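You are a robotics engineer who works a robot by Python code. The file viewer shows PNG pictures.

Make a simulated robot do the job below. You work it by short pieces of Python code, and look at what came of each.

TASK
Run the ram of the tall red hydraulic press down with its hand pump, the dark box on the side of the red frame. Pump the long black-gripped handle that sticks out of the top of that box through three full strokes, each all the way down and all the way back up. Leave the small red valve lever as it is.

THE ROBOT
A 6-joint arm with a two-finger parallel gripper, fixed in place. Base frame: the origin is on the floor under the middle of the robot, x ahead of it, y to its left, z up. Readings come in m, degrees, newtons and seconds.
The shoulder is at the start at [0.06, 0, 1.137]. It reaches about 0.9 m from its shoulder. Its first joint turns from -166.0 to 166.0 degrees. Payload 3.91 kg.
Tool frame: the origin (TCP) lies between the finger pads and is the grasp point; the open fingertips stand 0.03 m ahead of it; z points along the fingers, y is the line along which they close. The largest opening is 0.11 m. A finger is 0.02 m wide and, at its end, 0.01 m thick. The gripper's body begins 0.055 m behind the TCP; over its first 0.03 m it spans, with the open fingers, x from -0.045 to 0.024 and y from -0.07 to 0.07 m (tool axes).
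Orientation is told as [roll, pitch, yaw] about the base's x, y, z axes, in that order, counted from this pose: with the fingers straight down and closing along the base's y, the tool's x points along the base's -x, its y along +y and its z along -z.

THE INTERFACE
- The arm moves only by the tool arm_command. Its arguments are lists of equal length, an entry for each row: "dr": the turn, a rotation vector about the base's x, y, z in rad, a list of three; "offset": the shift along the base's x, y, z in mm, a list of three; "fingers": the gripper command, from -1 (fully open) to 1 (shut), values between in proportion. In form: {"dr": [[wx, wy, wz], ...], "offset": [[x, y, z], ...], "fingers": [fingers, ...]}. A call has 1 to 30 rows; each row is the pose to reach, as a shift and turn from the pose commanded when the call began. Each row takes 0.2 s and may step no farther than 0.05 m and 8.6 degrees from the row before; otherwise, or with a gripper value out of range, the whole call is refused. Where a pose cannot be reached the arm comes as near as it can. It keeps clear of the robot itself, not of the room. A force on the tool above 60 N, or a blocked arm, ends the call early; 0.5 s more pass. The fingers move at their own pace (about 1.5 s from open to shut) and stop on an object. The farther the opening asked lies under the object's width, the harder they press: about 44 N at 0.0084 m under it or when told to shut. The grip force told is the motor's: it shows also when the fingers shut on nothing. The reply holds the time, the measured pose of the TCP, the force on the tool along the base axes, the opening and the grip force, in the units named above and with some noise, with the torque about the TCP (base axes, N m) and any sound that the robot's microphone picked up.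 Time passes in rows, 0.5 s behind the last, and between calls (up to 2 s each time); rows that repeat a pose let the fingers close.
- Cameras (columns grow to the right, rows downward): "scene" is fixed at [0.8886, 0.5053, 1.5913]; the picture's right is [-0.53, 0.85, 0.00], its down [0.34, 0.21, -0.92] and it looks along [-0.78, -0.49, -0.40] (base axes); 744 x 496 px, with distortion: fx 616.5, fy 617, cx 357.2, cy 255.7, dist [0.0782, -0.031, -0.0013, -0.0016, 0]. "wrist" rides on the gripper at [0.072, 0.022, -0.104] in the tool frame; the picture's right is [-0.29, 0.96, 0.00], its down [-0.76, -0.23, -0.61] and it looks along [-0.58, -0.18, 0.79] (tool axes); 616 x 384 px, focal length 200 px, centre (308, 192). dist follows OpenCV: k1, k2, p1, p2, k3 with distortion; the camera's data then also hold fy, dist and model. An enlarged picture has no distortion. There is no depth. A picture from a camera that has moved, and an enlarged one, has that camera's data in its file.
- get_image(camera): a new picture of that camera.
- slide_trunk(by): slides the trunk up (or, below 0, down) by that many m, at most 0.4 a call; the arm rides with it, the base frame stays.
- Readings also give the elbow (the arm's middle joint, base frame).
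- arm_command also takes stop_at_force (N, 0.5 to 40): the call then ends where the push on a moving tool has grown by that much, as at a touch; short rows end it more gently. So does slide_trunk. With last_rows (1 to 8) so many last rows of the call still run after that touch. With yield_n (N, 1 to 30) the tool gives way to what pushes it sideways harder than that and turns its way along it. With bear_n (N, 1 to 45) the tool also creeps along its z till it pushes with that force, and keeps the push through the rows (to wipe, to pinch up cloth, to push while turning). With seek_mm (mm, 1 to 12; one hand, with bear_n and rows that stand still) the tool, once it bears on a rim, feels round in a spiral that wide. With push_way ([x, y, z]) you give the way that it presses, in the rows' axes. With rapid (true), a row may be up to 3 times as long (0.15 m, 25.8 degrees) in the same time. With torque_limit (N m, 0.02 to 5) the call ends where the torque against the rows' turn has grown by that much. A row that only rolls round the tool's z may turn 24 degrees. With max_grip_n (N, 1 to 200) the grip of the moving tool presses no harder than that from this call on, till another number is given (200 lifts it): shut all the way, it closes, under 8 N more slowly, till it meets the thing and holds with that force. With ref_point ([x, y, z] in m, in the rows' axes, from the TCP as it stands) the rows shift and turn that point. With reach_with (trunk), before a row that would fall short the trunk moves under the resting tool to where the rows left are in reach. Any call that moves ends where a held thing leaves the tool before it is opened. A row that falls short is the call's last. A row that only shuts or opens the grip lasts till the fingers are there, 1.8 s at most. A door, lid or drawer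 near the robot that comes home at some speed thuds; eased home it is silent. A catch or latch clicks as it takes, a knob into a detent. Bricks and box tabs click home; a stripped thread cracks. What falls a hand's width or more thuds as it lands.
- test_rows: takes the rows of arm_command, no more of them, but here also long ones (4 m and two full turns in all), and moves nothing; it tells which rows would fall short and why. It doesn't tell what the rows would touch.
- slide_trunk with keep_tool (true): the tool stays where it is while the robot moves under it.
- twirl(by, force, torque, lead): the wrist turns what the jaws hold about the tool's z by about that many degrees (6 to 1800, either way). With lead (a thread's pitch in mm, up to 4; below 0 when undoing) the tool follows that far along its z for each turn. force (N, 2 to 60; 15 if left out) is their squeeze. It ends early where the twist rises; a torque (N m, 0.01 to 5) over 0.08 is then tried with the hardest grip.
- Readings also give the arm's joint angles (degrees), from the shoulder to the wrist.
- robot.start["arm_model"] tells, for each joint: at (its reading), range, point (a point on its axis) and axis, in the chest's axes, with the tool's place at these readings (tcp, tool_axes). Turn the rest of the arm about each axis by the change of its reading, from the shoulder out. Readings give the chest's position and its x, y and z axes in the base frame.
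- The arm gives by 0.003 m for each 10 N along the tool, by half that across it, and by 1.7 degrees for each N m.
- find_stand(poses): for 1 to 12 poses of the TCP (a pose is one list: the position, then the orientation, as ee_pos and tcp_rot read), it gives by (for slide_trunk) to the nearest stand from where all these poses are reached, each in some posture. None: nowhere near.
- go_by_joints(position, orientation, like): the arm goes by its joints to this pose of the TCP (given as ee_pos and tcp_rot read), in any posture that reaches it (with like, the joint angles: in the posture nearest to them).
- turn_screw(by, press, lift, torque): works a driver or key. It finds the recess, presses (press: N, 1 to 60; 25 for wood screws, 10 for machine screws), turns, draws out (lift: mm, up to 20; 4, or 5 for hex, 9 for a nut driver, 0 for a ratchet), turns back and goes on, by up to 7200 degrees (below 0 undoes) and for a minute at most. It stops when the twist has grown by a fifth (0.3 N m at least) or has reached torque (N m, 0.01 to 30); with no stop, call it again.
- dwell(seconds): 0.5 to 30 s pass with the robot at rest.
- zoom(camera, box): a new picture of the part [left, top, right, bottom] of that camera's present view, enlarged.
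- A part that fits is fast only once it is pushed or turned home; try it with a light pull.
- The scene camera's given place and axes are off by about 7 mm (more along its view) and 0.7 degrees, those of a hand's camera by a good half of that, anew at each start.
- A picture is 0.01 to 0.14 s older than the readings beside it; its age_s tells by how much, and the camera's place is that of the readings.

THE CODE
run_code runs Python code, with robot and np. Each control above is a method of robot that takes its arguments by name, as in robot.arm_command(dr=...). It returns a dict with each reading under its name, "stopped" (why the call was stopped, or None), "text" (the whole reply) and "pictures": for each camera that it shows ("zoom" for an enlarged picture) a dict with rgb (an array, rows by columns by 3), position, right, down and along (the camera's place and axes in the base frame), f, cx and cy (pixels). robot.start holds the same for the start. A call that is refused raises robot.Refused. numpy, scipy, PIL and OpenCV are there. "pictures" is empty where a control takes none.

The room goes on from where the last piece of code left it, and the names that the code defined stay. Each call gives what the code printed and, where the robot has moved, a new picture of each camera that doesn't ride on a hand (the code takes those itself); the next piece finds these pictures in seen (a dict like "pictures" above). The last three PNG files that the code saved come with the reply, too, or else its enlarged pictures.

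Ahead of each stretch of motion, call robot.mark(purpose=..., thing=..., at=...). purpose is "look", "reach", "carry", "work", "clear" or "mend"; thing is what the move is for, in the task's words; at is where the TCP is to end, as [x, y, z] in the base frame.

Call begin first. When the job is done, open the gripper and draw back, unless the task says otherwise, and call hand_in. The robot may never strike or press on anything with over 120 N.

Request:
begin()

```text
The code runs in /workdir/runs/start0.
time_s: 0.0
ee_pos: [0.3247, -0.0164, 1.4032]
tcp_rot: [0.1, -0.1, -0.1]
ft_force: [0.7, 0.0, 0.2]
wrist_torque: [-0.01, -0.02, 0.04]
grip_width: 0.1098
finger_force: 0.1
joint angles: [4.0, -3.7, 0.0, 69.7, 0.0, 114.0, -4.0]
elbow: [0.003, 0.0048, 1.4947]
trunk travel left (down, up): [-0.577, 0.013]
chest position: [0.0005, 0.0004, 1.138]
chest axes: [[1.0, -0.0002, 0.0], [0.0002, 1.0, -0.0004], [0.0, 0.0004, 1.0]]
at 0 s; pictures: scene
```

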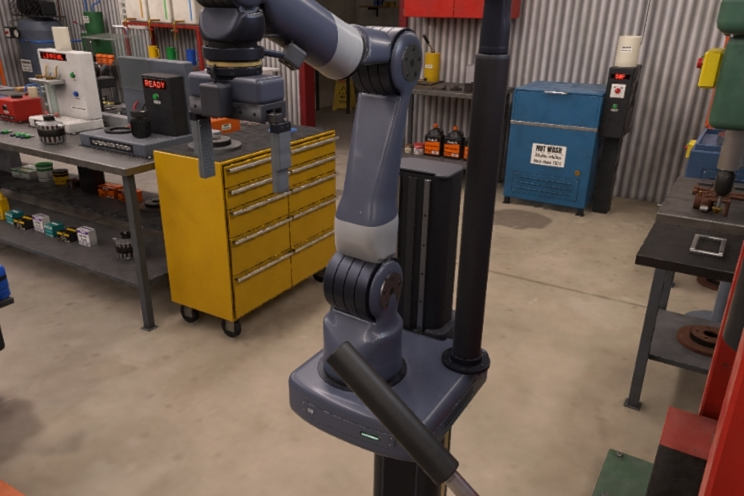

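```python
import pprint
from PIL import Image
s=robot.start
for k,v in s.items():
    if k!='pictures': print(k, v)
for c,p in s['pictures'].items():
    print(c,{k:v for k,v in p.items() if k!='rgb'})
r=robot.get_image(camera='wrist')
w=r['pictures']['wrist']
print({k:v for k,v in w.items() if k!='rgb'})
Image.fromarray(w['rgb']).resize((1232,768),Image.LANCZOS).save('w0.png')
Image.fromarray(s['pictures']['scene']['rgb']).resize((1488,992),Image.LANCZOS).save('s0.png')
```

```text
stopped None
text time_s: 0.0
ee_pos: [0.3247, -0.0164, 1.4032]
tcp_rot: [0.1, -0.1, -0.1]
ft_force: [0.7, 0.0, 0.2]
wrist_torque: [-0.01, -0.02, 0.04]
grip_width: 0.1098
finger_force: 0.1
joint angles: [4.0, -3.7, 0.0, 69.7, 0.0, 114.0, -4.0]
elbow: [0.003, 0.0048, 1.4947]
trunk travel left (down, up): [-0.577, 0.013]
chest position: [0.0005, 0.0004, 1.138]
chest axes: [[1.0, -0.0002, 0.0], [0.0002, 1.0, -0.0004], [0.0, 0.0004, 1.0]]
time_s 0.0
ee_pos [0.3247, -0.0164, 1.4032]
tcp_rot [0.1, -0.1, -0.1]
ft_force [0.7, 0.0, 0.2]
wrist_torque [-0.01, -0.02, 0.04]
grip_width 0.1098
finger_force 0.1
joint angles [4.0, -3.7, 0.0, 69.7, 0.0, 114.0, -4.0]
elbow [0.003, 0.0048, 1.4947]
trunk travel left (down, up) [-0.577, 0.013]
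chest position [0.0005, 0.0004, 1.138]
chest axes [[1.0, -0.0002, 0.0], [0.0002, 1.0, -0.0004], [0.0, 0.0004, 1.0]]
arm_model {'at': [4.03, -3.73, 0.0, 69.7, 0.0, 114.04, -4.02], 'range': [[-164.0, 164.0], [-84.0, 118.0], [0.0, 0.0], [2.0, 152.0], [-164.0, 164.0], [-115.0, 115.0], [-172.0, 172.0]], 'point': [[0.06, -0.0004, -0.1655], [0.06, -0.0005, 0.0002], [0.0529, 0.0, 0.1091], [0.0065, 0.0031, 0.3614], [0.1166, -0.0046, 0.3778], [0.3248, -0.0194, 0.4709], [0.3248, -0.0193, 0.4009]], 'axis': [[0.0, 0.0004, -1.0], [0.0703, 0.9975, 0.0004], [0.0, 0.0, 0.0], [0.0703, 0.9975, 0.0004], [0.911, -0.0644, 0.4072], [0.0703, 0.9975, 0.0004], [-0.0001, 0.0004, -1.0]], 'slides': [False, False, False, False, False, False, False], 'tcp': [0.3248, -0.0193, 0.2659], 'tool_axes': [[-1.0, 0.0002, 0.0001], [0.0002, 1.0, 0.0004], [-0.0001, 0.0004, -1.0]]}
scene {'position': array([0.8886, 0.5053, 1.5913]), 'right': array([-0.5308,  0.8475,  0.    ]), 'down': array([ 0.3378,  0.2116, -0.9171]), 'along': array([-0.7773, -0.4868, -0.3986]), 'f': 616.5, 'cx': 357.2, 'cy': 255.7, 'fy': 617.0, 'dist': array([ 0.0782, -0.031 , -0.0013, -0.0016,  0.    ]), 'model': 'radial', 'age_s': 0.098}
wrist {'position': array([0.2519, 0.0036, 1.5069]), 'right': array([ 0.2906,  0.9568, -0.0017]), 'down': array([ 0.7607, -0.23  ,  0.6071]), 'along': array([ 0.5804, -0.1777, -0.7946]), 'f': 199.7, 'cx': 308.0, 'cy': 192.0, 'age_s': 0.102}
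{'position': array([0.2519, 0.0036, 1.5069]), 'right': array([ 0.2906,  0.9568, -0.0017]), 'down': array([ 0.7607, -0.23  ,  0.6071]), 'along': array([ 0.5804, -0.1777, -0.7946]), 'f': 199.7, 'cx': 308.0, 'cy': 192.0, 'age_s': 0.102}
at 0 s; pictures: w0.png, s0.png
```

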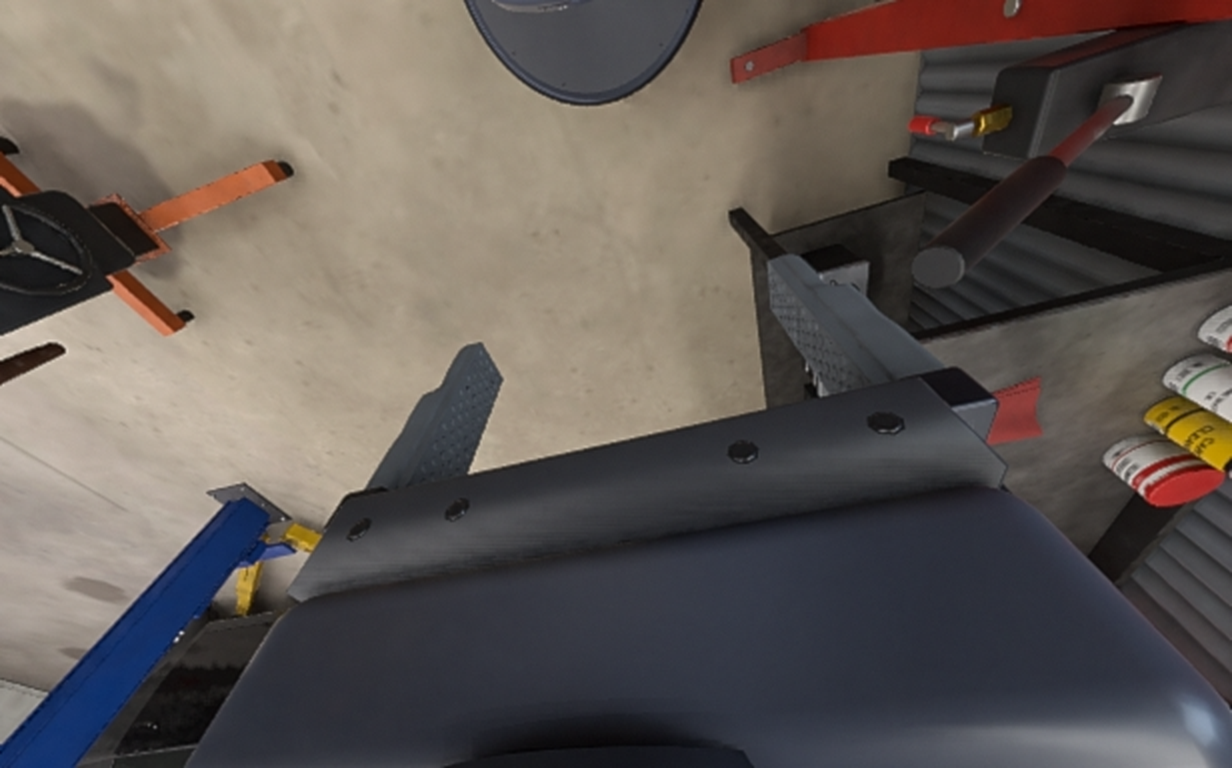

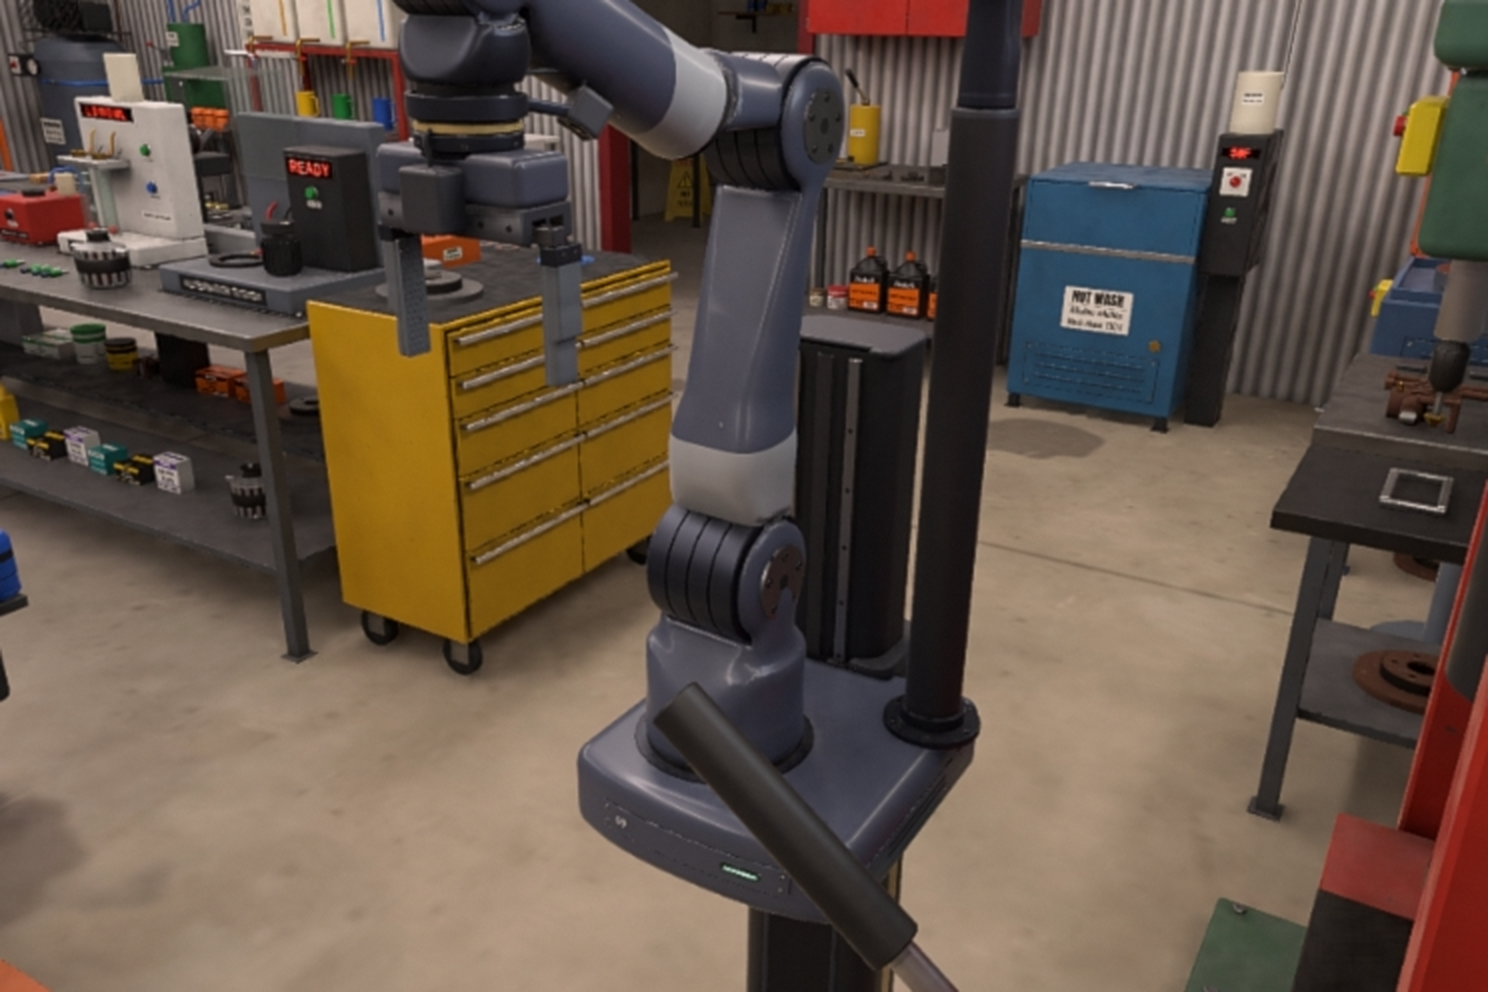

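```python
z1=robot.zoom(camera='wrist',box=[440,0,616,160])['pictures']['zoom']
z2=robot.zoom(camera='scene',box=[310,320,510,496])['pictures']['zoom']
z3=robot.zoom(camera='wrist',box=[516,10,606,100])['pictures']['zoom']
for z,n in((z1,'z1'),(z2,'z2'),(z3,'z3')):
    print(z['rgb'].shape,{k:v for k,v in z.items() if k!='rgb'})
    Image.fromarray(z['rgb']).save(n+'.png')
```

```text
(384, 616, 3) {'position': array([0.2519, 0.0036, 1.5069]), 'right': array([ 0.2906,  0.9568, -0.0017]), 'down': array([ 0.7607, -0.23  ,  0.6071]), 'along': array([ 0.5804, -0.1777, -0.7946]), 'f': 479.3, 'cx': -123.2, 'cy': 460.8, 'age_s': 0.102}
(500, 744, 3) {'position': array([0.8886, 0.5053, 1.5913]), 'right': array([-0.5308,  0.8475,  0.    ]), 'down': array([ 0.3378,  0.2116, -0.9171]), 'along': array([-0.7773, -0.4868, -0.3986]), 'f': 1775.5, 'cx': 220.6, 'cy': -184.6, 'age_s': 0.098}
(384, 616, 3) {'position': array([0.2519, 0.0036, 1.5069]), 'right': array([ 0.2906,  0.9568, -0.0017]), 'down': array([ 0.7607, -0.23  ,  0.6071]), 'along': array([ 0.5804, -0.1777, -0.7946]), 'f': 852.1, 'cx': -698.1, 'cy': 776.5, 'age_s': 0.102}
at 0 s; pictures: z1.png, z2.png, z3.png
```

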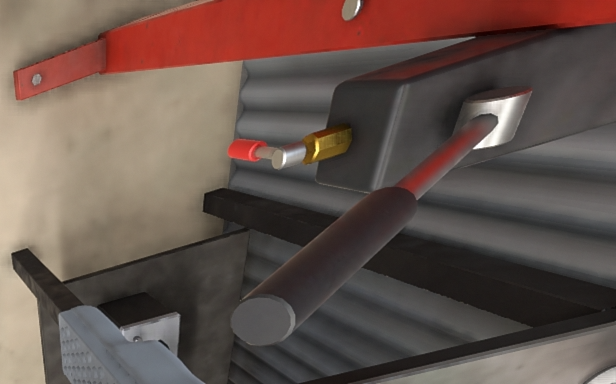

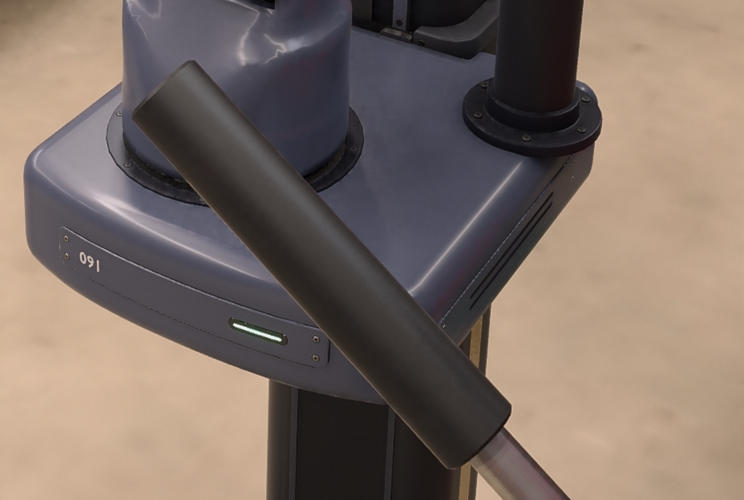

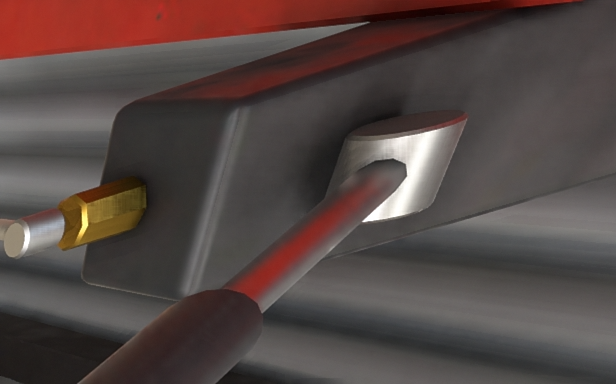

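```python
def ray(p,u,v):
    d=np.array(p['along'])+np.array(p['right'])*(u-p['cx'])/p['f']+np.array(p['down'])*(v-p['cy'])/p['f']
    return np.array(p['position']),d/np.linalg.norm(d)
def tri(rs):
    A=np.zeros((3,3));b=np.zeros(3)
    for o,d in rs:
        M=np.eye(3)-np.outer(d,d);A+=M;b+=M@o
    x=np.linalg.solve(A,b)
    return x,[np.linalg.norm(np.cross(x-o,d)) for o,d in rs]
def proj(p,X):
    d=np.array(X)-p['position']
    z=d@p['along']
    return np.array([p['cx']+p['f']*(d@p['right'])/z,p['cy']+p['f']*(d@p['down'])/z])
tip,e=tri([ray(z1,263,319),ray(z2,163,89)]);print(tip,e)
gb,e=tri([ray(z1,393,205),ray(z2,481,437)]);print(gb,e)
a=tip-gb;print(np.linalg.norm(a),a/np.linalg.norm(a))
a/=np.linalg.norm(a)
# pivot on this line
for (u,v) in [(380,178),(400,165)]:
    x,e=tri([ray(z3,u,v),(tip,a)]);print(x,e,np.linalg.norm(x-tip))
print('dia', np.hypot(194-132,61-117)/z2['f']*((tip-z2['position'])@z2['along']), np.hypot(511-450,408-468)/z2['f']*((gb-z2['position'])@z2['along']))
```

```text
[0.41803777 0.187318   1.23357735] [np.float64(0.0018048607810446497), np.float64(0.001804860781044657)]
[0.41612683 0.32428648 1.13378202] [np.float64(0.004130555348384988), np.float64(0.00413055534838492)]
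0.1694789837201722 [ 0.01127536 -0.80817388  0.58883601]
[0.41427053 0.47272762 1.02602575] [np.float64(0.0003852984242699573), np.float64(0.00038529842426989017)] 0.3529171483328372
[0.41446853 0.49002396 1.01425887] [np.float64(0.0011876744522726817), np.float64(0.001187674452272761)] 0.3738238020554262
dia 0.031204609340672384 0.030733105065297674
at 0 s; pictures: none, as the robot has not moved
```

```python
from scipy.spatial.transform import Rotation as Rot
from scipy.optimize import least_squares
am=s['arm_model']
P0=np.array(am['point']);AX=np.array(am['axis']);Q0=np.array(am['at']);RNG=np.array(am['range'])
T0=np.array(am['tcp']);RT0=np.array(am['tool_axes']).T
chest=np.array(s['chest position'])
def fk(q,allp=False):
    R=np.eye(3);t=np.zeros(3);pts=[]
    for i in range(7):
        pts.append(R@P0[i]+t+chest)
        if i==2: continue
        Ri=Rot.from_rotvec(AX[i]/np.linalg.norm(AX[i])*np.radians(q[i]-Q0[i])).as_matrix()
        ti=P0[i]-Ri@P0[i]
        t=R@ti+t;R=R@Ri
    if allp: return pts
    return R@T0+t+chest,R@RT0
idx=[0,1,3,4,5,6]
def ik(p,R,q0):
    def f(x):
        q=np.zeros(7);q[idx]=x
        pp,RR=fk(q)
        return np.r_[(pp-p)*5,Rot.from_matrix(RR@R.T).as_rotvec()]
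    o=least_squares(f,np.array(q0)[idx])
    q=np.zeros(7);q[idx]=o.x
    return q,np.linalg.norm(o.fun)
Rbase=np.diag([-1.,1,-1])
piv=np.array([0.4145,0.494,1.011])
def pose(th,phi,rad,flip=False,piv=piv):
    th=np.radians(th);phi=np.radians(phi)
    a=np.array([0,-np.cos(th),np.sin(th)]);t=np.array([0,np.sin(th),np.cos(th)])
    z=np.cos(phi)*np.array([1.,0,0])-np.sin(phi)*a
    y=-t if flip else t
    return piv+rad*a,np.c_[np.cross(y,z),y,z]
np.set_printoptions(precision=4,suppress=True,linewidth=150)
for phi in (0,30,45,60,90):
    print('phi',phi)
    q=Q0.copy()
    p1,R1=pose(36,phi,0.33)
    p0,R0=fk(Q0)
    rv=Rot.from_matrix(R1@R0.T).as_rotvec()
    for u in np.linspace(0,1,21)[1:]:
        q,e=ik(p0+(p1-p0)*u,Rot.from_rotvec(rv*u).as_matrix()@R0,q)
        if int(round(u*20))%5==0: print('  way',u,q.round(0),round(e,4))
    for th in range(36,-25,-6):
        q,e=ik(*pose(th,phi,0.33),q)
        if th%12==0: print('  ',th,q.round(0),round(e,4),fk(q,True)[3].round(2),fk(q,True)[5].round(2))
z4=robot.zoom(camera='wrist',box=[535,25,595,75])['pictures']['zoom']
z5=robot.zoom(camera='scene',box=[544,200,744,496])['pictures']['zoom']
for z,n in((z4,'z4'),(z5,'z5')):
    Image.fromarray(z['rgb']).resize((z['rgb'].shape[1]*2,z['rgb'].shape[0]*2),Image.LANCZOS).save(n+'.png')
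```

```text
phi 0
  way 0.25 [ -4. -14.   0.  89.   7.  83.  15.] 0.0
  way 0.5 [-21. -21.   0. 109.  -5.  46.  45.] 0.0
  way 0.75 [-44. -11.   0. 124. -86.  32. 145.] 0.0
  way 1.0 [ -57.   20.    0.  123. -118.   71.  202.] 0.0
   36 [ -57.   20.    0.  123. -118.   71.  202.] 0.0 [0.11 0.08 1.49] [0.21 0.23 1.21]
   24 [ -52.   29.    0.  130. -126.   77.  229.] 0.0 [0.15 0.12 1.47] [0.21 0.19 1.15]
   12 [ -49.   45.    0.  131. -131.   88.  255.] 0.0 [0.22 0.18 1.42] [0.21 0.17 1.08]
   0 [ -48.   62.    0.  128. -132.   96.  277.] 0.0 [0.27 0.23 1.34] [0.21 0.16 1.01]
   -12 [ -49.   75.    0.  120. -130.  100.  294.] 0.0 [0.29 0.26 1.26] [0.21 0.17 0.94]
   -24 [ -52.   86.    0.  109. -127.   99.  306.] 0.0 [0.28 0.29 1.19] [0.21 0.19 0.88]
phi 30
  way 0.25 [ -1. -11.   0.  86.  11.  90.   9.] 0.0
  way 0.5 [-10. -16.   0. 103.  17.  60.  20.] 0.0
  way 0.75 [-24. -14.   0. 118.  14.  21.  36.] 0.0
  way 1.0 [-39.   3.   0. 127.  33. -26.  32.] 0.0
   36 [-39.   3.   0. 127.  33. -26.  32.] 0.0 [ 0.05 -0.01  1.5 ] [0.24 0.14 1.27]
   24 [-29.  16.   0. 136.   2. -50.  68.] 0.0 [0.12 0.03 1.5 ] [0.24 0.1  1.19]
   12 [-22.  40.   0. 138.  -8. -82.  80.] 0.0 [0.25 0.08 1.44] [0.24 0.07 1.1 ]
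   0 [ -19.   64.    0.  133.  -11. -107.   87.] 0.0 [0.36 0.1  1.32] [0.24 0.06 1.01]
   -12 [ -22.   83.    0.  122.   -9. -120.   97.] 0.0 [0.39 0.13 1.21] [0.24 0.07 0.92]
   -24 [ -29.   96.    0.  108.    2. -125.  112.] 0.0 [0.38 0.18 1.13] [0.24 0.1  0.84]
phi 45
  way 0.25 [ 0. -9.  0. 84. 12. 94.  7.] 0.0
  way 0.5 [ -6. -12.   0.  99.  22.  68.  13.] 0.0
  way 0.75 [-16. -11.   0. 113.  35.  37.  12.] 0.0
  way 1.0 [-28.   1.   0. 123. 131.  14. -73.] 0.0
   36 [-28.   1.   0. 123. 131.  14. -73.] 0.0 [ 0.04 -0.01  1.5 ] [0.27 0.11 1.29]
   24 [-16.  13.   0. 133. 142.  44. -87.] 0.0 [0.11 0.01 1.5 ] [0.27 0.06 1.2 ]
   12 [ -8.  37.   0. 135. 143.  75. -94.] 0.0 [0.25 0.03 1.45] [0.27 0.03 1.11]
   0 [ -5.  62.   0. 130. 140.  99. -98.] 0.0 [0.37 0.03 1.33] [0.27 0.02 1.01]
   -12 [ -8.  82.   0. 118. 140. 115. -95.] 0.0 [0.41 0.05 1.22] [0.27 0.03 0.91]
   -24 [-16.  97.   0. 103. 149. 125. -84.] 0.0 [0.41 0.1  1.12] [0.27 0.06 0.82]
phi 60
  way 0.25 [ 1. -7.  0. 82. 13. 97.  5.] 0.0
  way 0.5 [-4. -8.  0. 95. 25. 76.  9.] 0.0
  way 0.75 [-10.  -6.   0. 107.  40.  52.   3.] 0.0
  way 1.0 [-18.   3.   0. 117.  80.  31. -28.] 0.0
   36 [-18.   3.   0. 117.  80.  31. -28.] 0.0 [ 0.05 -0.    1.5 ] [0.31 0.08 1.31]
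   24 [ -7.  15.   0. 126. 108.  50. -63.] 0.0 [0.13 0.01 1.5 ] [0.31 0.03 1.22]
   12 [  1.  36.   0. 128. 117.  72. -82.] 0.0 [ 0.25 -0.    1.45] [ 0.31 -0.    1.12]
   0 [  3.  60.   0. 123. 117.  91. -93.] 0.0 [ 0.36 -0.02  1.34] [ 0.31 -0.01  1.01]
   -12 [  1.  81.   0. 112. 117. 106. -95.] 0.0 [ 0.41 -0.    1.23] [ 0.31 -0.    0.91]
   -24 [ -7.  97.   0.  97. 124. 119. -90.] 0.0 [0.42 0.04 1.12] [0.31 0.03 0.8 ]
phi 90
  way 0.25 [  1.  -3.   0.  78.  14. 104.   2.] 0.0
  way 0.5 [-2.  0.  0. 87. 27. 91.  3.] 0.0
  way 0.75 [-6.  6.  0. 95. 41. 78. -3.] 0.0
  way 1.0 [-10.  16.   0. 100.  59.  68. -16.] 0.0
   36 [-10.  16.   0. 100.  59.  68. -16.] 0.0 [0.13 0.01 1.5 ] [0.41 0.06 1.33]
   24 [ -1.  25.   0. 108.  72.  73. -40.] 0.0 [0.19 0.   1.48] [0.41 0.01 1.23]
   12 [  5.  41.   0. 110.  80.  82. -61.] 0.0 [ 0.28 -0.02  1.43] [ 0.41 -0.03  1.12]
   0 [  7.  60.   0. 105.  84.  92. -76.] 0.0 [ 0.36 -0.03  1.34] [ 0.41 -0.04  1.01]
   -12 [  5.  79.   0.  95.  87. 102. -84.] 0.0 [ 0.41 -0.03  1.24] [ 0.41 -0.03  0.9 ]
   -24 [ -1.  96.   0.  81.  92. 114. -86.] 0.0 [0.43 0.01 1.13] [0.41 0.01 0.79]
at 0 s; pictures: z4.png, z5.png
```

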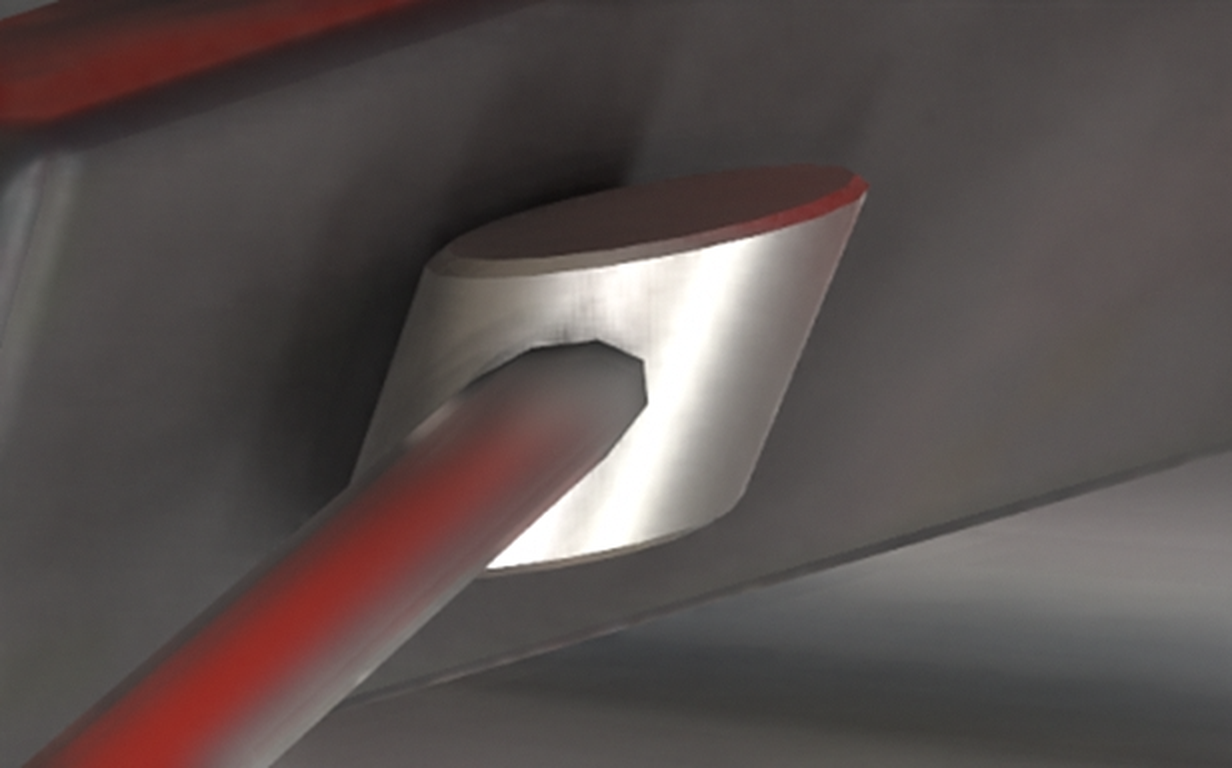

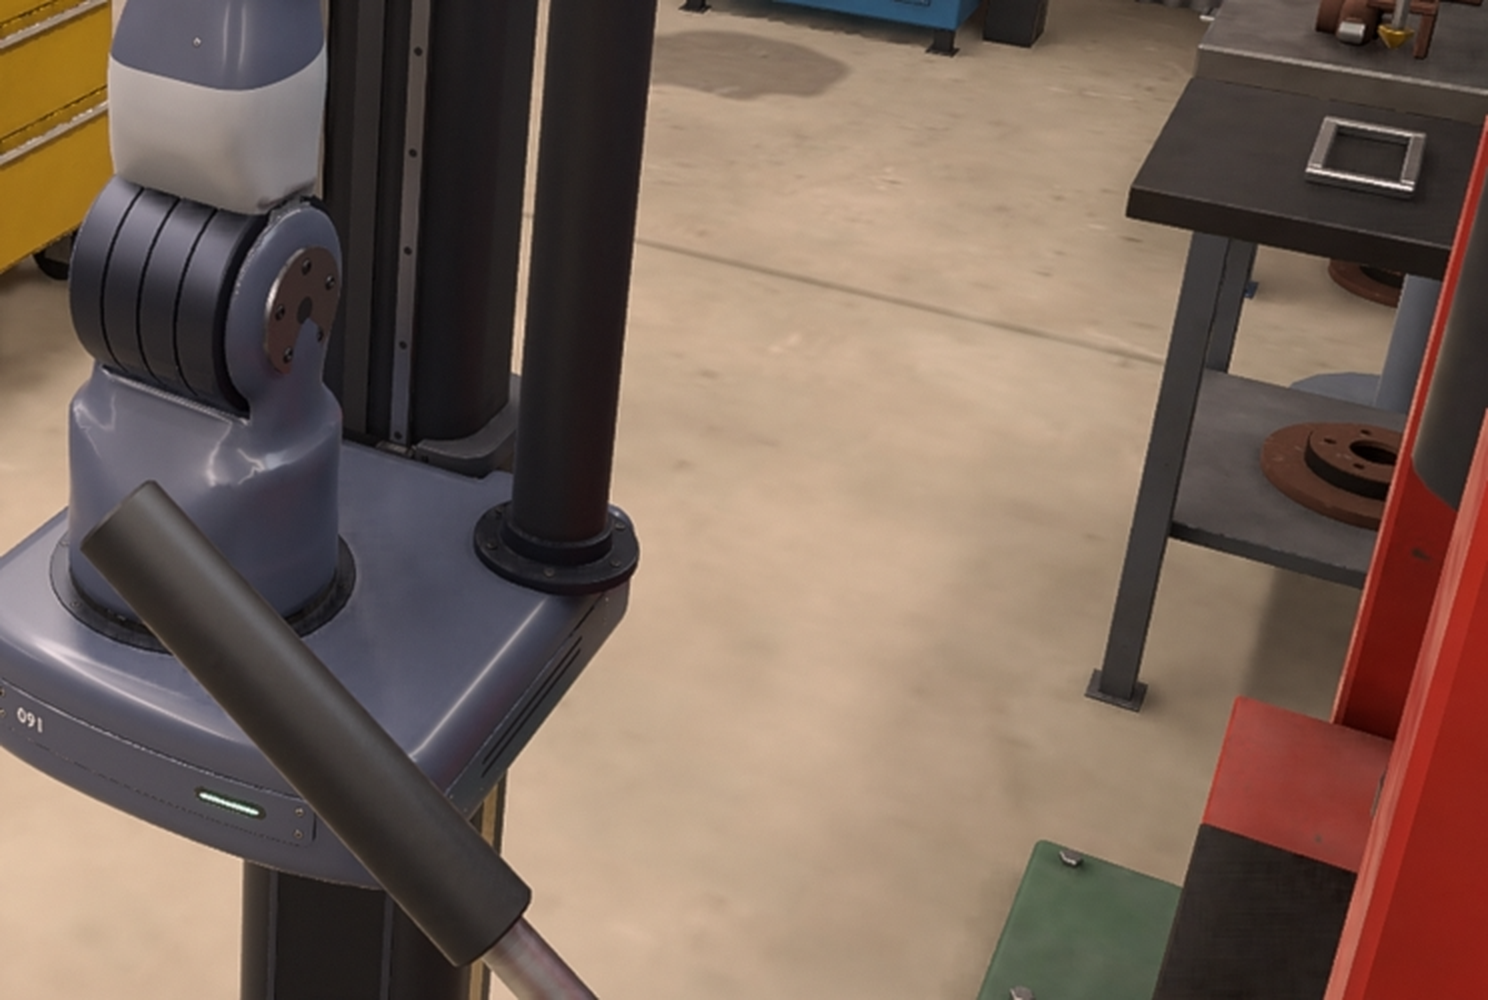

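```python
def Rof(r): return Rot.from_euler('xyz',r['tcp_rot'],degrees=True).as_matrix()@Rbase
def rows(poses,p0,R0,f):
    fs=f if hasattr(f,'__len__') else [f]*len(poses)
    return dict(dr=[Rot.from_matrix(R@R0.T).as_rotvec().tolist() for p,R in poses],
                offset=[((p-p0)*1000).tolist() for p,R in poses],fingers=[float(x) for x in fs])
def interp(p0,R0,p1,R1,us):
    rv=Rot.from_matrix(R1@R0.T).as_rotvec()
    return [(p0+(p1-p0)*u,Rot.from_rotvec(rv*u).as_matrix()@R0) for u in us]
def ease(n):
    u=np.arange(1,n+1)/n
    return u*u*(3-2*u)
PHI=75
pc=np.array(s['ee_pos']);Rc=Rof(s)
_,Rg=pose(36,PHI,0.35)
pg=tip-0.03*a
ppre=pg-0.10*Rg[:,2]
print(pg,ppre)
ps=interp(pc,Rc,ppre,Rg,ease(12))
rw=rows(ps,pc,Rc,np.linspace(-1,-0.45,12))
t=robot.test_rows(**rw);print(t['text'])
robot.mark(purpose='reach',thing='black-gripped pump handle',at=pg.tolist())
r=robot.arm_command(**rw);print(r['text'])
pc,Rc=ppre,Rg
w1=robot.get_image(camera='wrist')['pictures']['wrist']
Image.fromarray(w1['rgb']).resize((1232,768),Image.LANCZOS).save('w1.png')
print(proj(w1,tip),proj(w1,gb),proj(w1,piv))
```

```text
[0.4177 0.2116 1.2159] [0.3918 0.1334 1.2727]
every row is in reach
time_s: 2.8
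ee_pos: [0.3932, 0.1305, 1.2733]
tcp_rot: [54.7, -8.8, -12.2]
ft_force: [-0.3, 0.7, 0.6]
wrist_torque: [0.01, -0.01, -0.02]
grip_width: 0.0798
finger_force: 0.1
joint angles: [6.0, -1.2, 0.0, 105.0, 57.4, 72.2, -15.3]
elbow: [0.0241, 0.0043, 1.4997]
joints allow a turn about the tool's z of: [180.0, -150.0]
trunk travel left (down, up): [-0.577, 0.013]
chest position: [0.0007, 0.0004, 1.138]
chest axes: [[1.0, 0.0, -0.0001], [0.0, 1.0, -0.0005], [0.0001, 0.0005, 1.0]]
[312.7214 147.5115] [302.3911  72.1646] [297.0377  30.2838]
at 3 s; pictures: scene, w1.png
```

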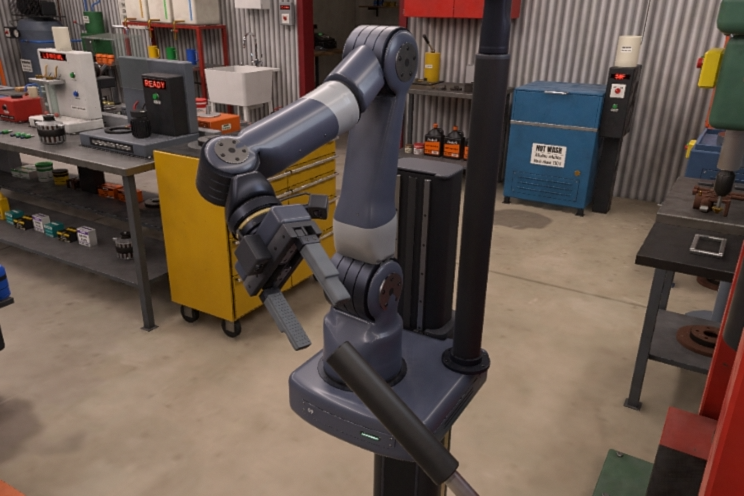

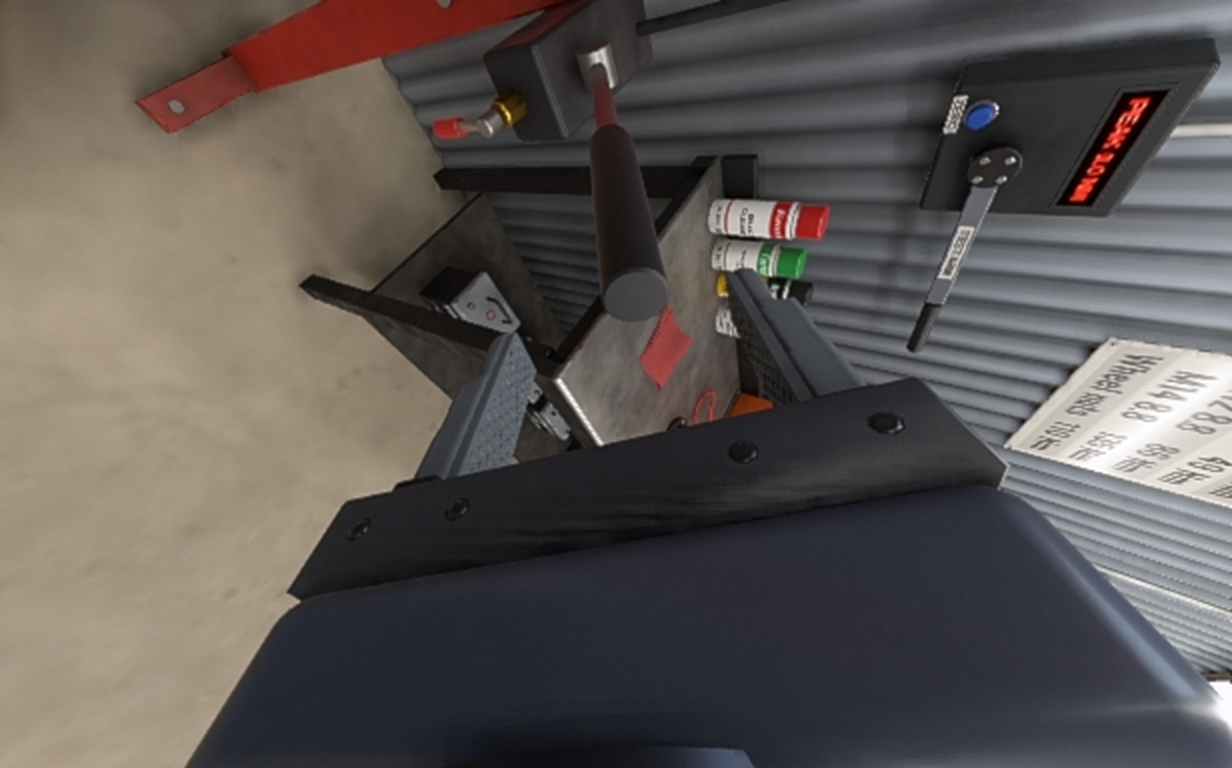

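```python
z6=robot.zoom(camera='wrist',box=[270,115,366,175])['pictures']['zoom']
z7=robot.zoom(camera='wrist',box=[240,5,360,80])['pictures']['zoom']
z8=robot.zoom(camera='scene',box=[240,260,400,380])['pictures']['zoom']
def sv(z,n,k=2): Image.fromarray(z['rgb']).resize((z['rgb'].shape[1]*k,z['rgb'].shape[0]*k),Image.LANCZOS).save(n+'.png')
sv(z6,'z6');sv(z7,'z7');sv(z8,'z8')
print({k:v for k,v in z6.items() if k!='rgb'})
print(Rot.from_matrix(Rg@Rbase.T).as_euler('xyz',degrees=True))
```

```text
{'position': array([0.2951, 0.0773, 1.3386]), 'right': array([0.2816, 0.5051, 0.8158]), 'down': array([ 0.5776, -0.7682,  0.2762]), 'along': array([ 0.7662,  0.3934, -0.5081]), 'f': 1278.2, 'cx': 244.0, 'cy': 492.8, 'age_s': 0.095}
[ 54.9394  -8.7504 -12.2311]
at 3 s; pictures: z6.png, z7.png, z8.png
```

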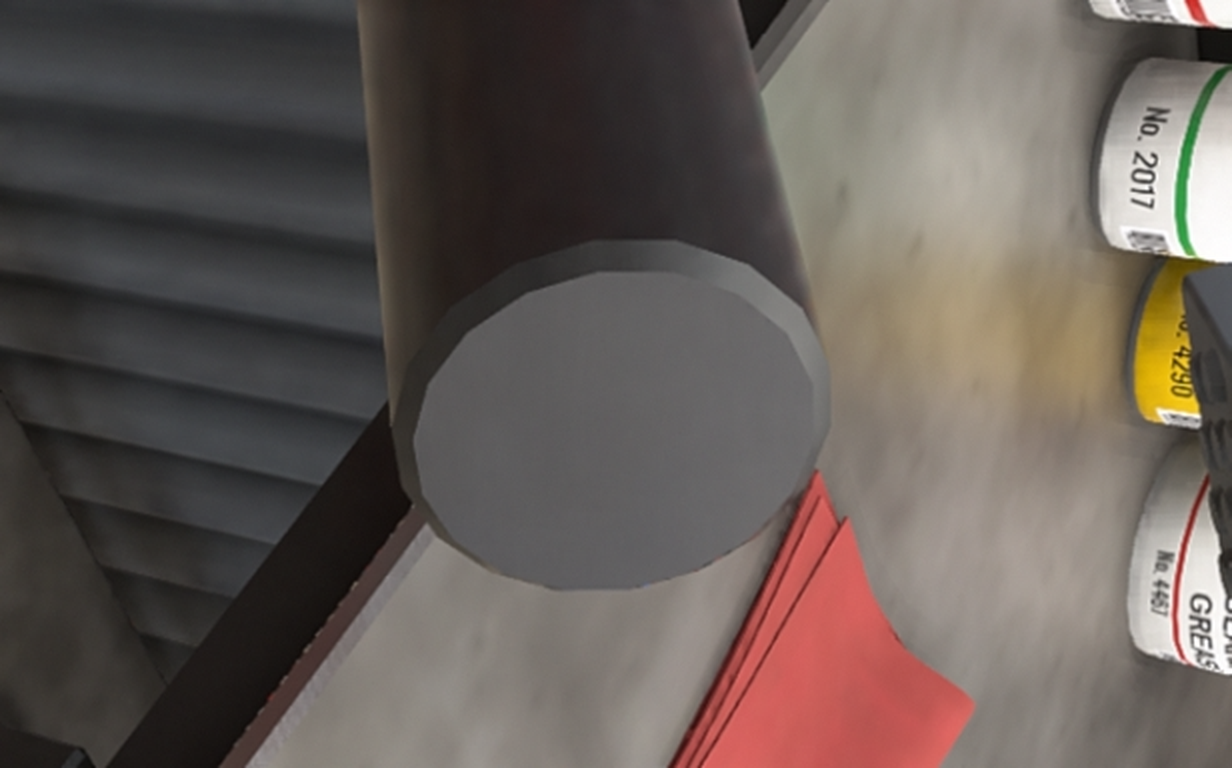

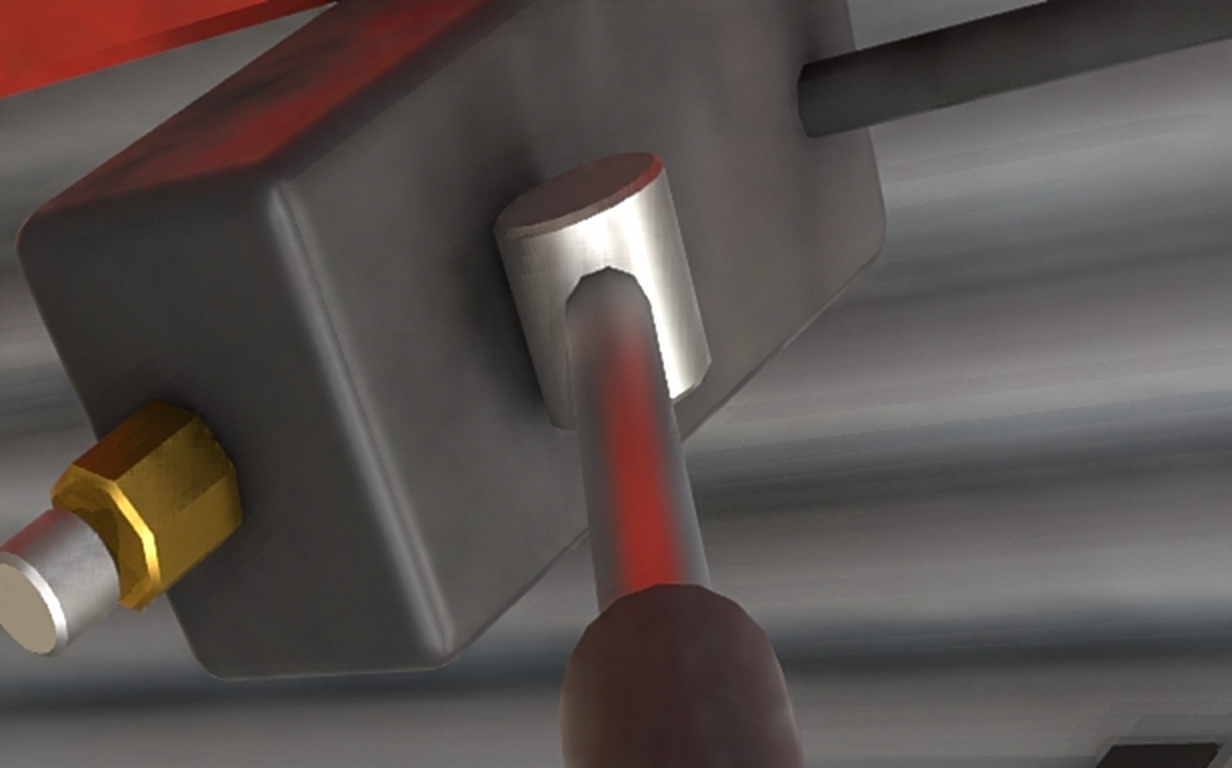

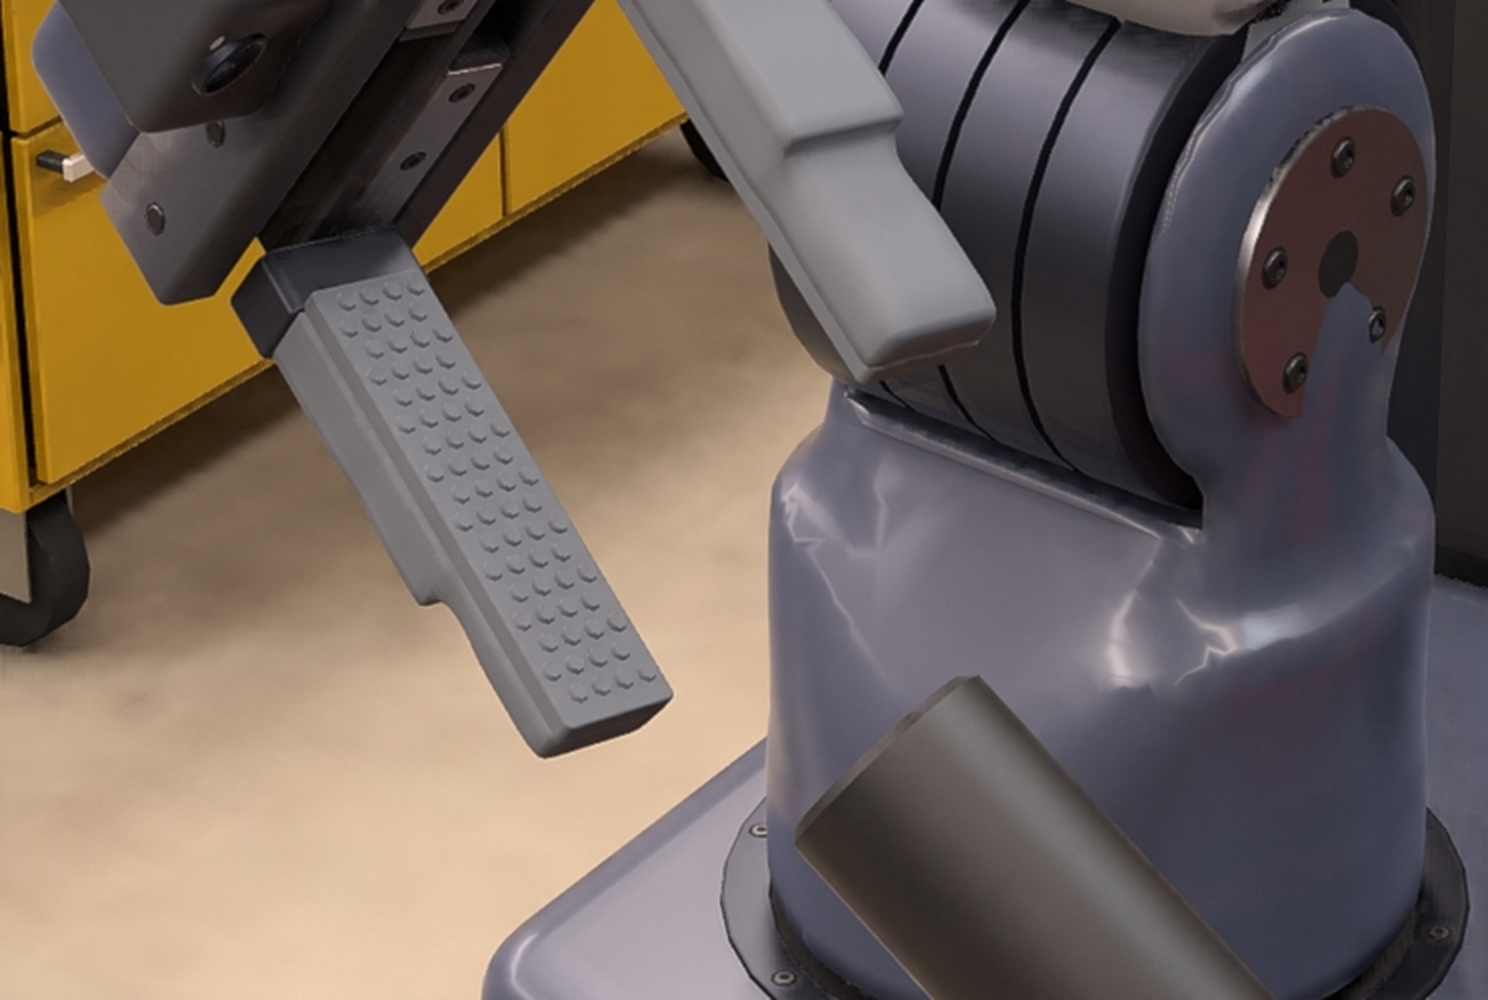

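```python
z9=robot.zoom(camera='wrist',box=[230,115,400,221])['pictures']['zoom'];sv(z9,'z9')
Rm=Rof(r);pm=np.array(r['ee_pos'])
for sx in(1,-1):
    for sy in (1,-1):
        X=pm+Rm@np.array([0.01*sx,0.04*sy,0.03])
        print(sx,sy,'wrist',proj(z9,X)*2,'scene',proj(z8,X)*2)
t2,e=tri([ray(z1,263,319),ray(z6,614/2,430/2)]);print('tip wrist only',t2,e)
t3,e=tri([ray(z8,885/2,757/2),ray(z6,614/2,430/2)]);print('tip scene+wrist',t3,e)
d,e=tri([ray(z4,646/2,218/2),ray(z7,579/2,193/2)]);print('drum near end',d,e)
d,e=tri([ray(z4,548/2,525/2),ray(z7,630/2,390/2)]);print('drum far end',d,e)
d,e=tri([ray(z3,236,104),ray(z7,275/2,185/2)]);print('box corner',d,e)
d,e=tri([ray(z3,186,293),ray(z7,440/2,655/2)]);print('box corner2',d,e)
d,e=tri([ray(z3,16,239),ray(z7,24/2,607/2)]);print('valve end',d,e)
```

```text
1 1 wrist [942.7652 172.9115] scene [959.684  291.1281]
1 -1 wrist [190.9324 381.6835] scene [677.1487 623.2192]
-1 1 wrist [969.4364 347.2947] scene [848.6286 320.6607]
-1 -1 wrist [267.8786 526.5858] scene [568.0918 657.4266]
tip wrist only [0.4095 0.18   1.2462] [np.float64(0.00029813400637120746), np.float64(0.0002981340063710193)]
tip scene+wrist [0.4222 0.1894 1.2365] [np.float64(0.0012116227473762883), np.float64(0.001211622747376372)]
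drum near end [0.3952 0.4696 1.0325] [np.float64(0.0021591185397169172), np.float64(0.0021591185397168565)]
drum far end [0.4312 0.4792 1.0249] [np.float64(0.001876866355697593), np.float64(0.0018768663556976391)]
box corner [0.3695 0.408  1.0174] [np.float64(0.0029366327750593303), np.float64(0.0029366327750593537)]
box corner2 [0.4477 0.4094 1.0162] [np.float64(0.002273571604357376), np.float64(0.002273571604357549)]
valve end [0.4056 0.3429 0.9864] [np.float64(0.001806567515302477), np.float64(0.001806567515302478)]
at 3 s; pictures: z9.png
```

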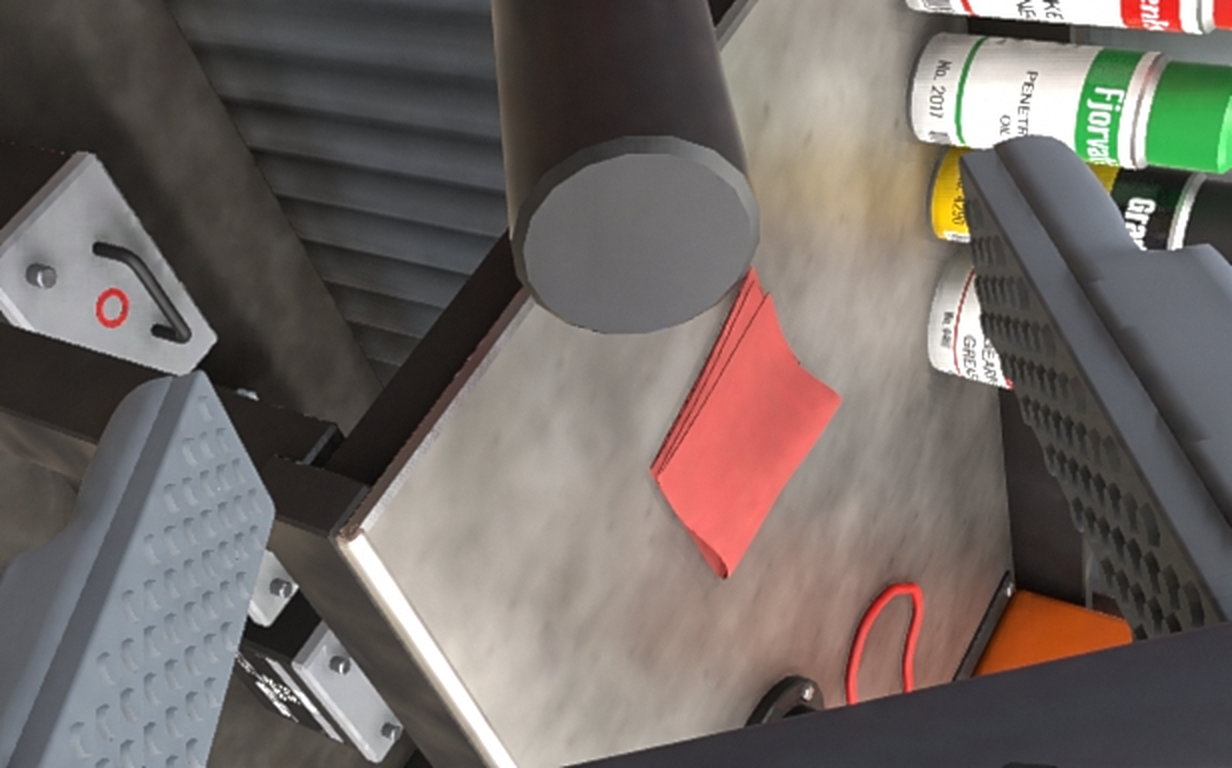

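```python
Rs0=Rof(s);ps0=np.array(s['ee_pos'])
def cam(p,dp,dr,Rt=np.eye(3)):
    Q=Rot.from_rotvec(Rt@dr).as_matrix()
    return dict(position=p['position']+Rt@dp,right=Q@p['right'],down=Q@p['down'],along=Q@p['along'],f=p['f'],cx=p['cx'],cy=p['cy'])
def unpack(x):
    return dict(sp=x[0:3],sr=x[3:6],wp=x[6:9],wr=x[9:12],piv=x[12:15],yaw=x[15],th=x[16],L=x[17],Lg=x[18],hw=x[19],rg=x[20],rd=x[21],w1p=x[22:25],w1r=x[25:28],rf=x[28])
def linedist(c,P,a,uv):
    # distance of the ray from the line (P,a)
    o,d=ray(c,*uv);n=np.cross(d,a);n/=np.linalg.norm(n)
    return abs((o-P)@n)
def res(x):
    u=unpack(x);o=[]
    S=lambda p:cam(p,u['sp'],u['sr'])
    W0=lambda p:cam(p,u['wp'],u['wr'],Rs0)
    W1=lambda p:cam(p,u['wp']+u['w1p'],u['wr']+u['w1r'],Rm)
    Rz=Rot.from_rotvec([0,0,u['yaw']]).as_matrix()
    a=Rz@np.array([0,-np.cos(u['th']),np.sin(u['th'])]);ax=Rz@np.array([1.,0,0])
    T=u['piv']+u['L']*a;G=T-u['Lg']*a
    def ob(c,X,uv,sg): o.extend((proj(c,X)-np.array(uv))/sg)
    ob(W0(z1),T,(263,319),1.0);ob(S(z2),T,(163,89),1.5);ob(S(z8),T,(885/2,757/2),2);ob(W1(z6),T,(614/2,430/2),1.5)
    ob(S(z2),G,(481,437),2);ob(W0(z1),G,(393,205),4)
    ob(W0(z4),u['piv']-u['hw']*ax,(646/2,218/2),3);ob(W1(z7),u['piv']-u['hw']*ax,(579/2,193/2),1.5)
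    ob(W0(z4),u['piv']+u['hw']*ax,(548/2,525/2),15);ob(W1(z7),u['piv']+u['hw']*ax,(630/2,390/2),8)
    # silhouettes of the grip
    for c,uv in [(W1(z6),(358/2,0)),(W1(z6),(391/2,420/2)),(W1(z6),(739/2,0)),(W1(z6),(818/2,320/2)),(W1(z7),(562/2,730/2)),(W1(z7),(801/2,750/2)),
                 (S(z2),(195,61)),(S(z2),(132,118)),(S(z2),(511,406)),(S(z2),(448,467))]:
        o.append((linedist(c,u['piv'],a,uv)-u['rg'])/0.0004)
    for c,uv in [(W1(z7),(496/2,232/2)),(W1(z7),(550/2,424/2)),(W1(z7),(665/2,170/2)),(W1(z7),(711/2,358/2)),(W0(z4),(424/2,270/2)),(W0(z4),(352/2,484/2)),(W0(z4),(867/2,190/2)),(W0(z4),(746/2,492/2))]:
        o.append((linedist(c,u['piv'],ax,uv)-u['rd'])/0.0004)
    F=lambda sx,sy:pm+Rm@np.array([0.0095*sx,0.0399*sy,0.03])
    ob(S(z8),F(1,-1),(673/2,695/2),5);ob(S(z8),F(-1,-1),(563/2,730/2),5);ob(S(z8),F(-1,1),(862/2,385/2),6)
    W=cam(z9,u['wp'],u['wr'],Rm)
    ob(W,F(1,-1),(202/2,370/2),4);ob(W,F(-1,-1),(276/2,510/2),4);ob(W,F(1,1),(957/2,155/2),4)
    o.extend(u['sp']/0.005);o.extend(u['sr']/np.radians(0.5));o.extend(u['wp']/0.003);o.extend(u['wr']/np.radians(0.3))
    o.extend(u['w1p']/0.0007);o.extend(u['w1r']/np.radians(0.12));o.append(u['rf'])
    return np.array(o)
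x0=np.zeros(29);x0[12:15]=piv;x0[16]=np.radians(36);x0[17]=0.38;x0[18]=0.17;x0[19]=0.02;x0[20]=0.0155;x0[21]=0.018
o=least_squares(res,x0,x_scale=0.01)
u=unpack(o.x);sd=unpack(np.sqrt(np.diag(np.linalg.inv(o.jac.T@o.jac))))
for k in u: print(k,np.round(u[k],4),np.round(sd[k],4))
print(np.degrees([u['yaw'],u['th']]),o.fun.round(1))
Rz=Rot.from_rotvec([0,0,u['yaw']]).as_matrix()
print('tip',u['piv']+u['L']*Rz@np.array([0,-np.cos(u['th']),np.sin(u['th'])]))
```

```text
sp [-0.0008 -0.0021  0.0033] [0.0043 0.004  0.0039]
sr [-0.0004  0.0098  0.0013] [0.0051 0.0055 0.0052]
wp [-0.0013 -0.0013 -0.0008] [0.0009 0.0008 0.001 ]
wr [-0.001   0.0003  0.0049] [0.0038 0.0037 0.0024]
piv [0.415  0.4741 1.0275] [0.002  0.0045 0.0043]
yaw 0.0002 0.0058
th 0.6327 0.0044
L 0.3614 0.0057
Lg 0.169 0.0014
hw 0.0165 0.001
rg 0.0157 0.0002
rd 0.0174 0.0002
w1p [ 0.0004 -0.0001  0.0001] [0.0006 0.0006 0.0007]
w1r [ 0.0004  0.0015 -0.0003] [0.0018 0.0019 0.002 ]
rf 0.0 1.0
[ 0.0104 36.2528] [ 0.4 -0.2 -0.2 -0.4 -0.1  0.   0.  -0.1 -0.   0.2 -1.   0.6 -0.2  0.2 -0.6 -0.  -0.6 -0.1  0.  -0.   0.   0.3  0.5  0.2 -0.2 -0.4  0.3 -0.1 -0.5
 -0.2 -1.1  0.7 -0.5 -0.3  0.6  0.1 -0.2  0.5  0.4 -0.1  1.  -0.4 -0.5  0.7  0.2  0.1  0.1 -0.  -0.4  0.3 -0.2 -0.4  0.7 -0.   1.1  0.2 -0.4 -0.4
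 -0.3 -0.2  0.1  0.9  0.6 -0.2  0.1  0.2  0.7 -0.1  0. ]
tip [0.415  0.1827 1.2412]
at 3 s; pictures: none, as the robot has not moved
```

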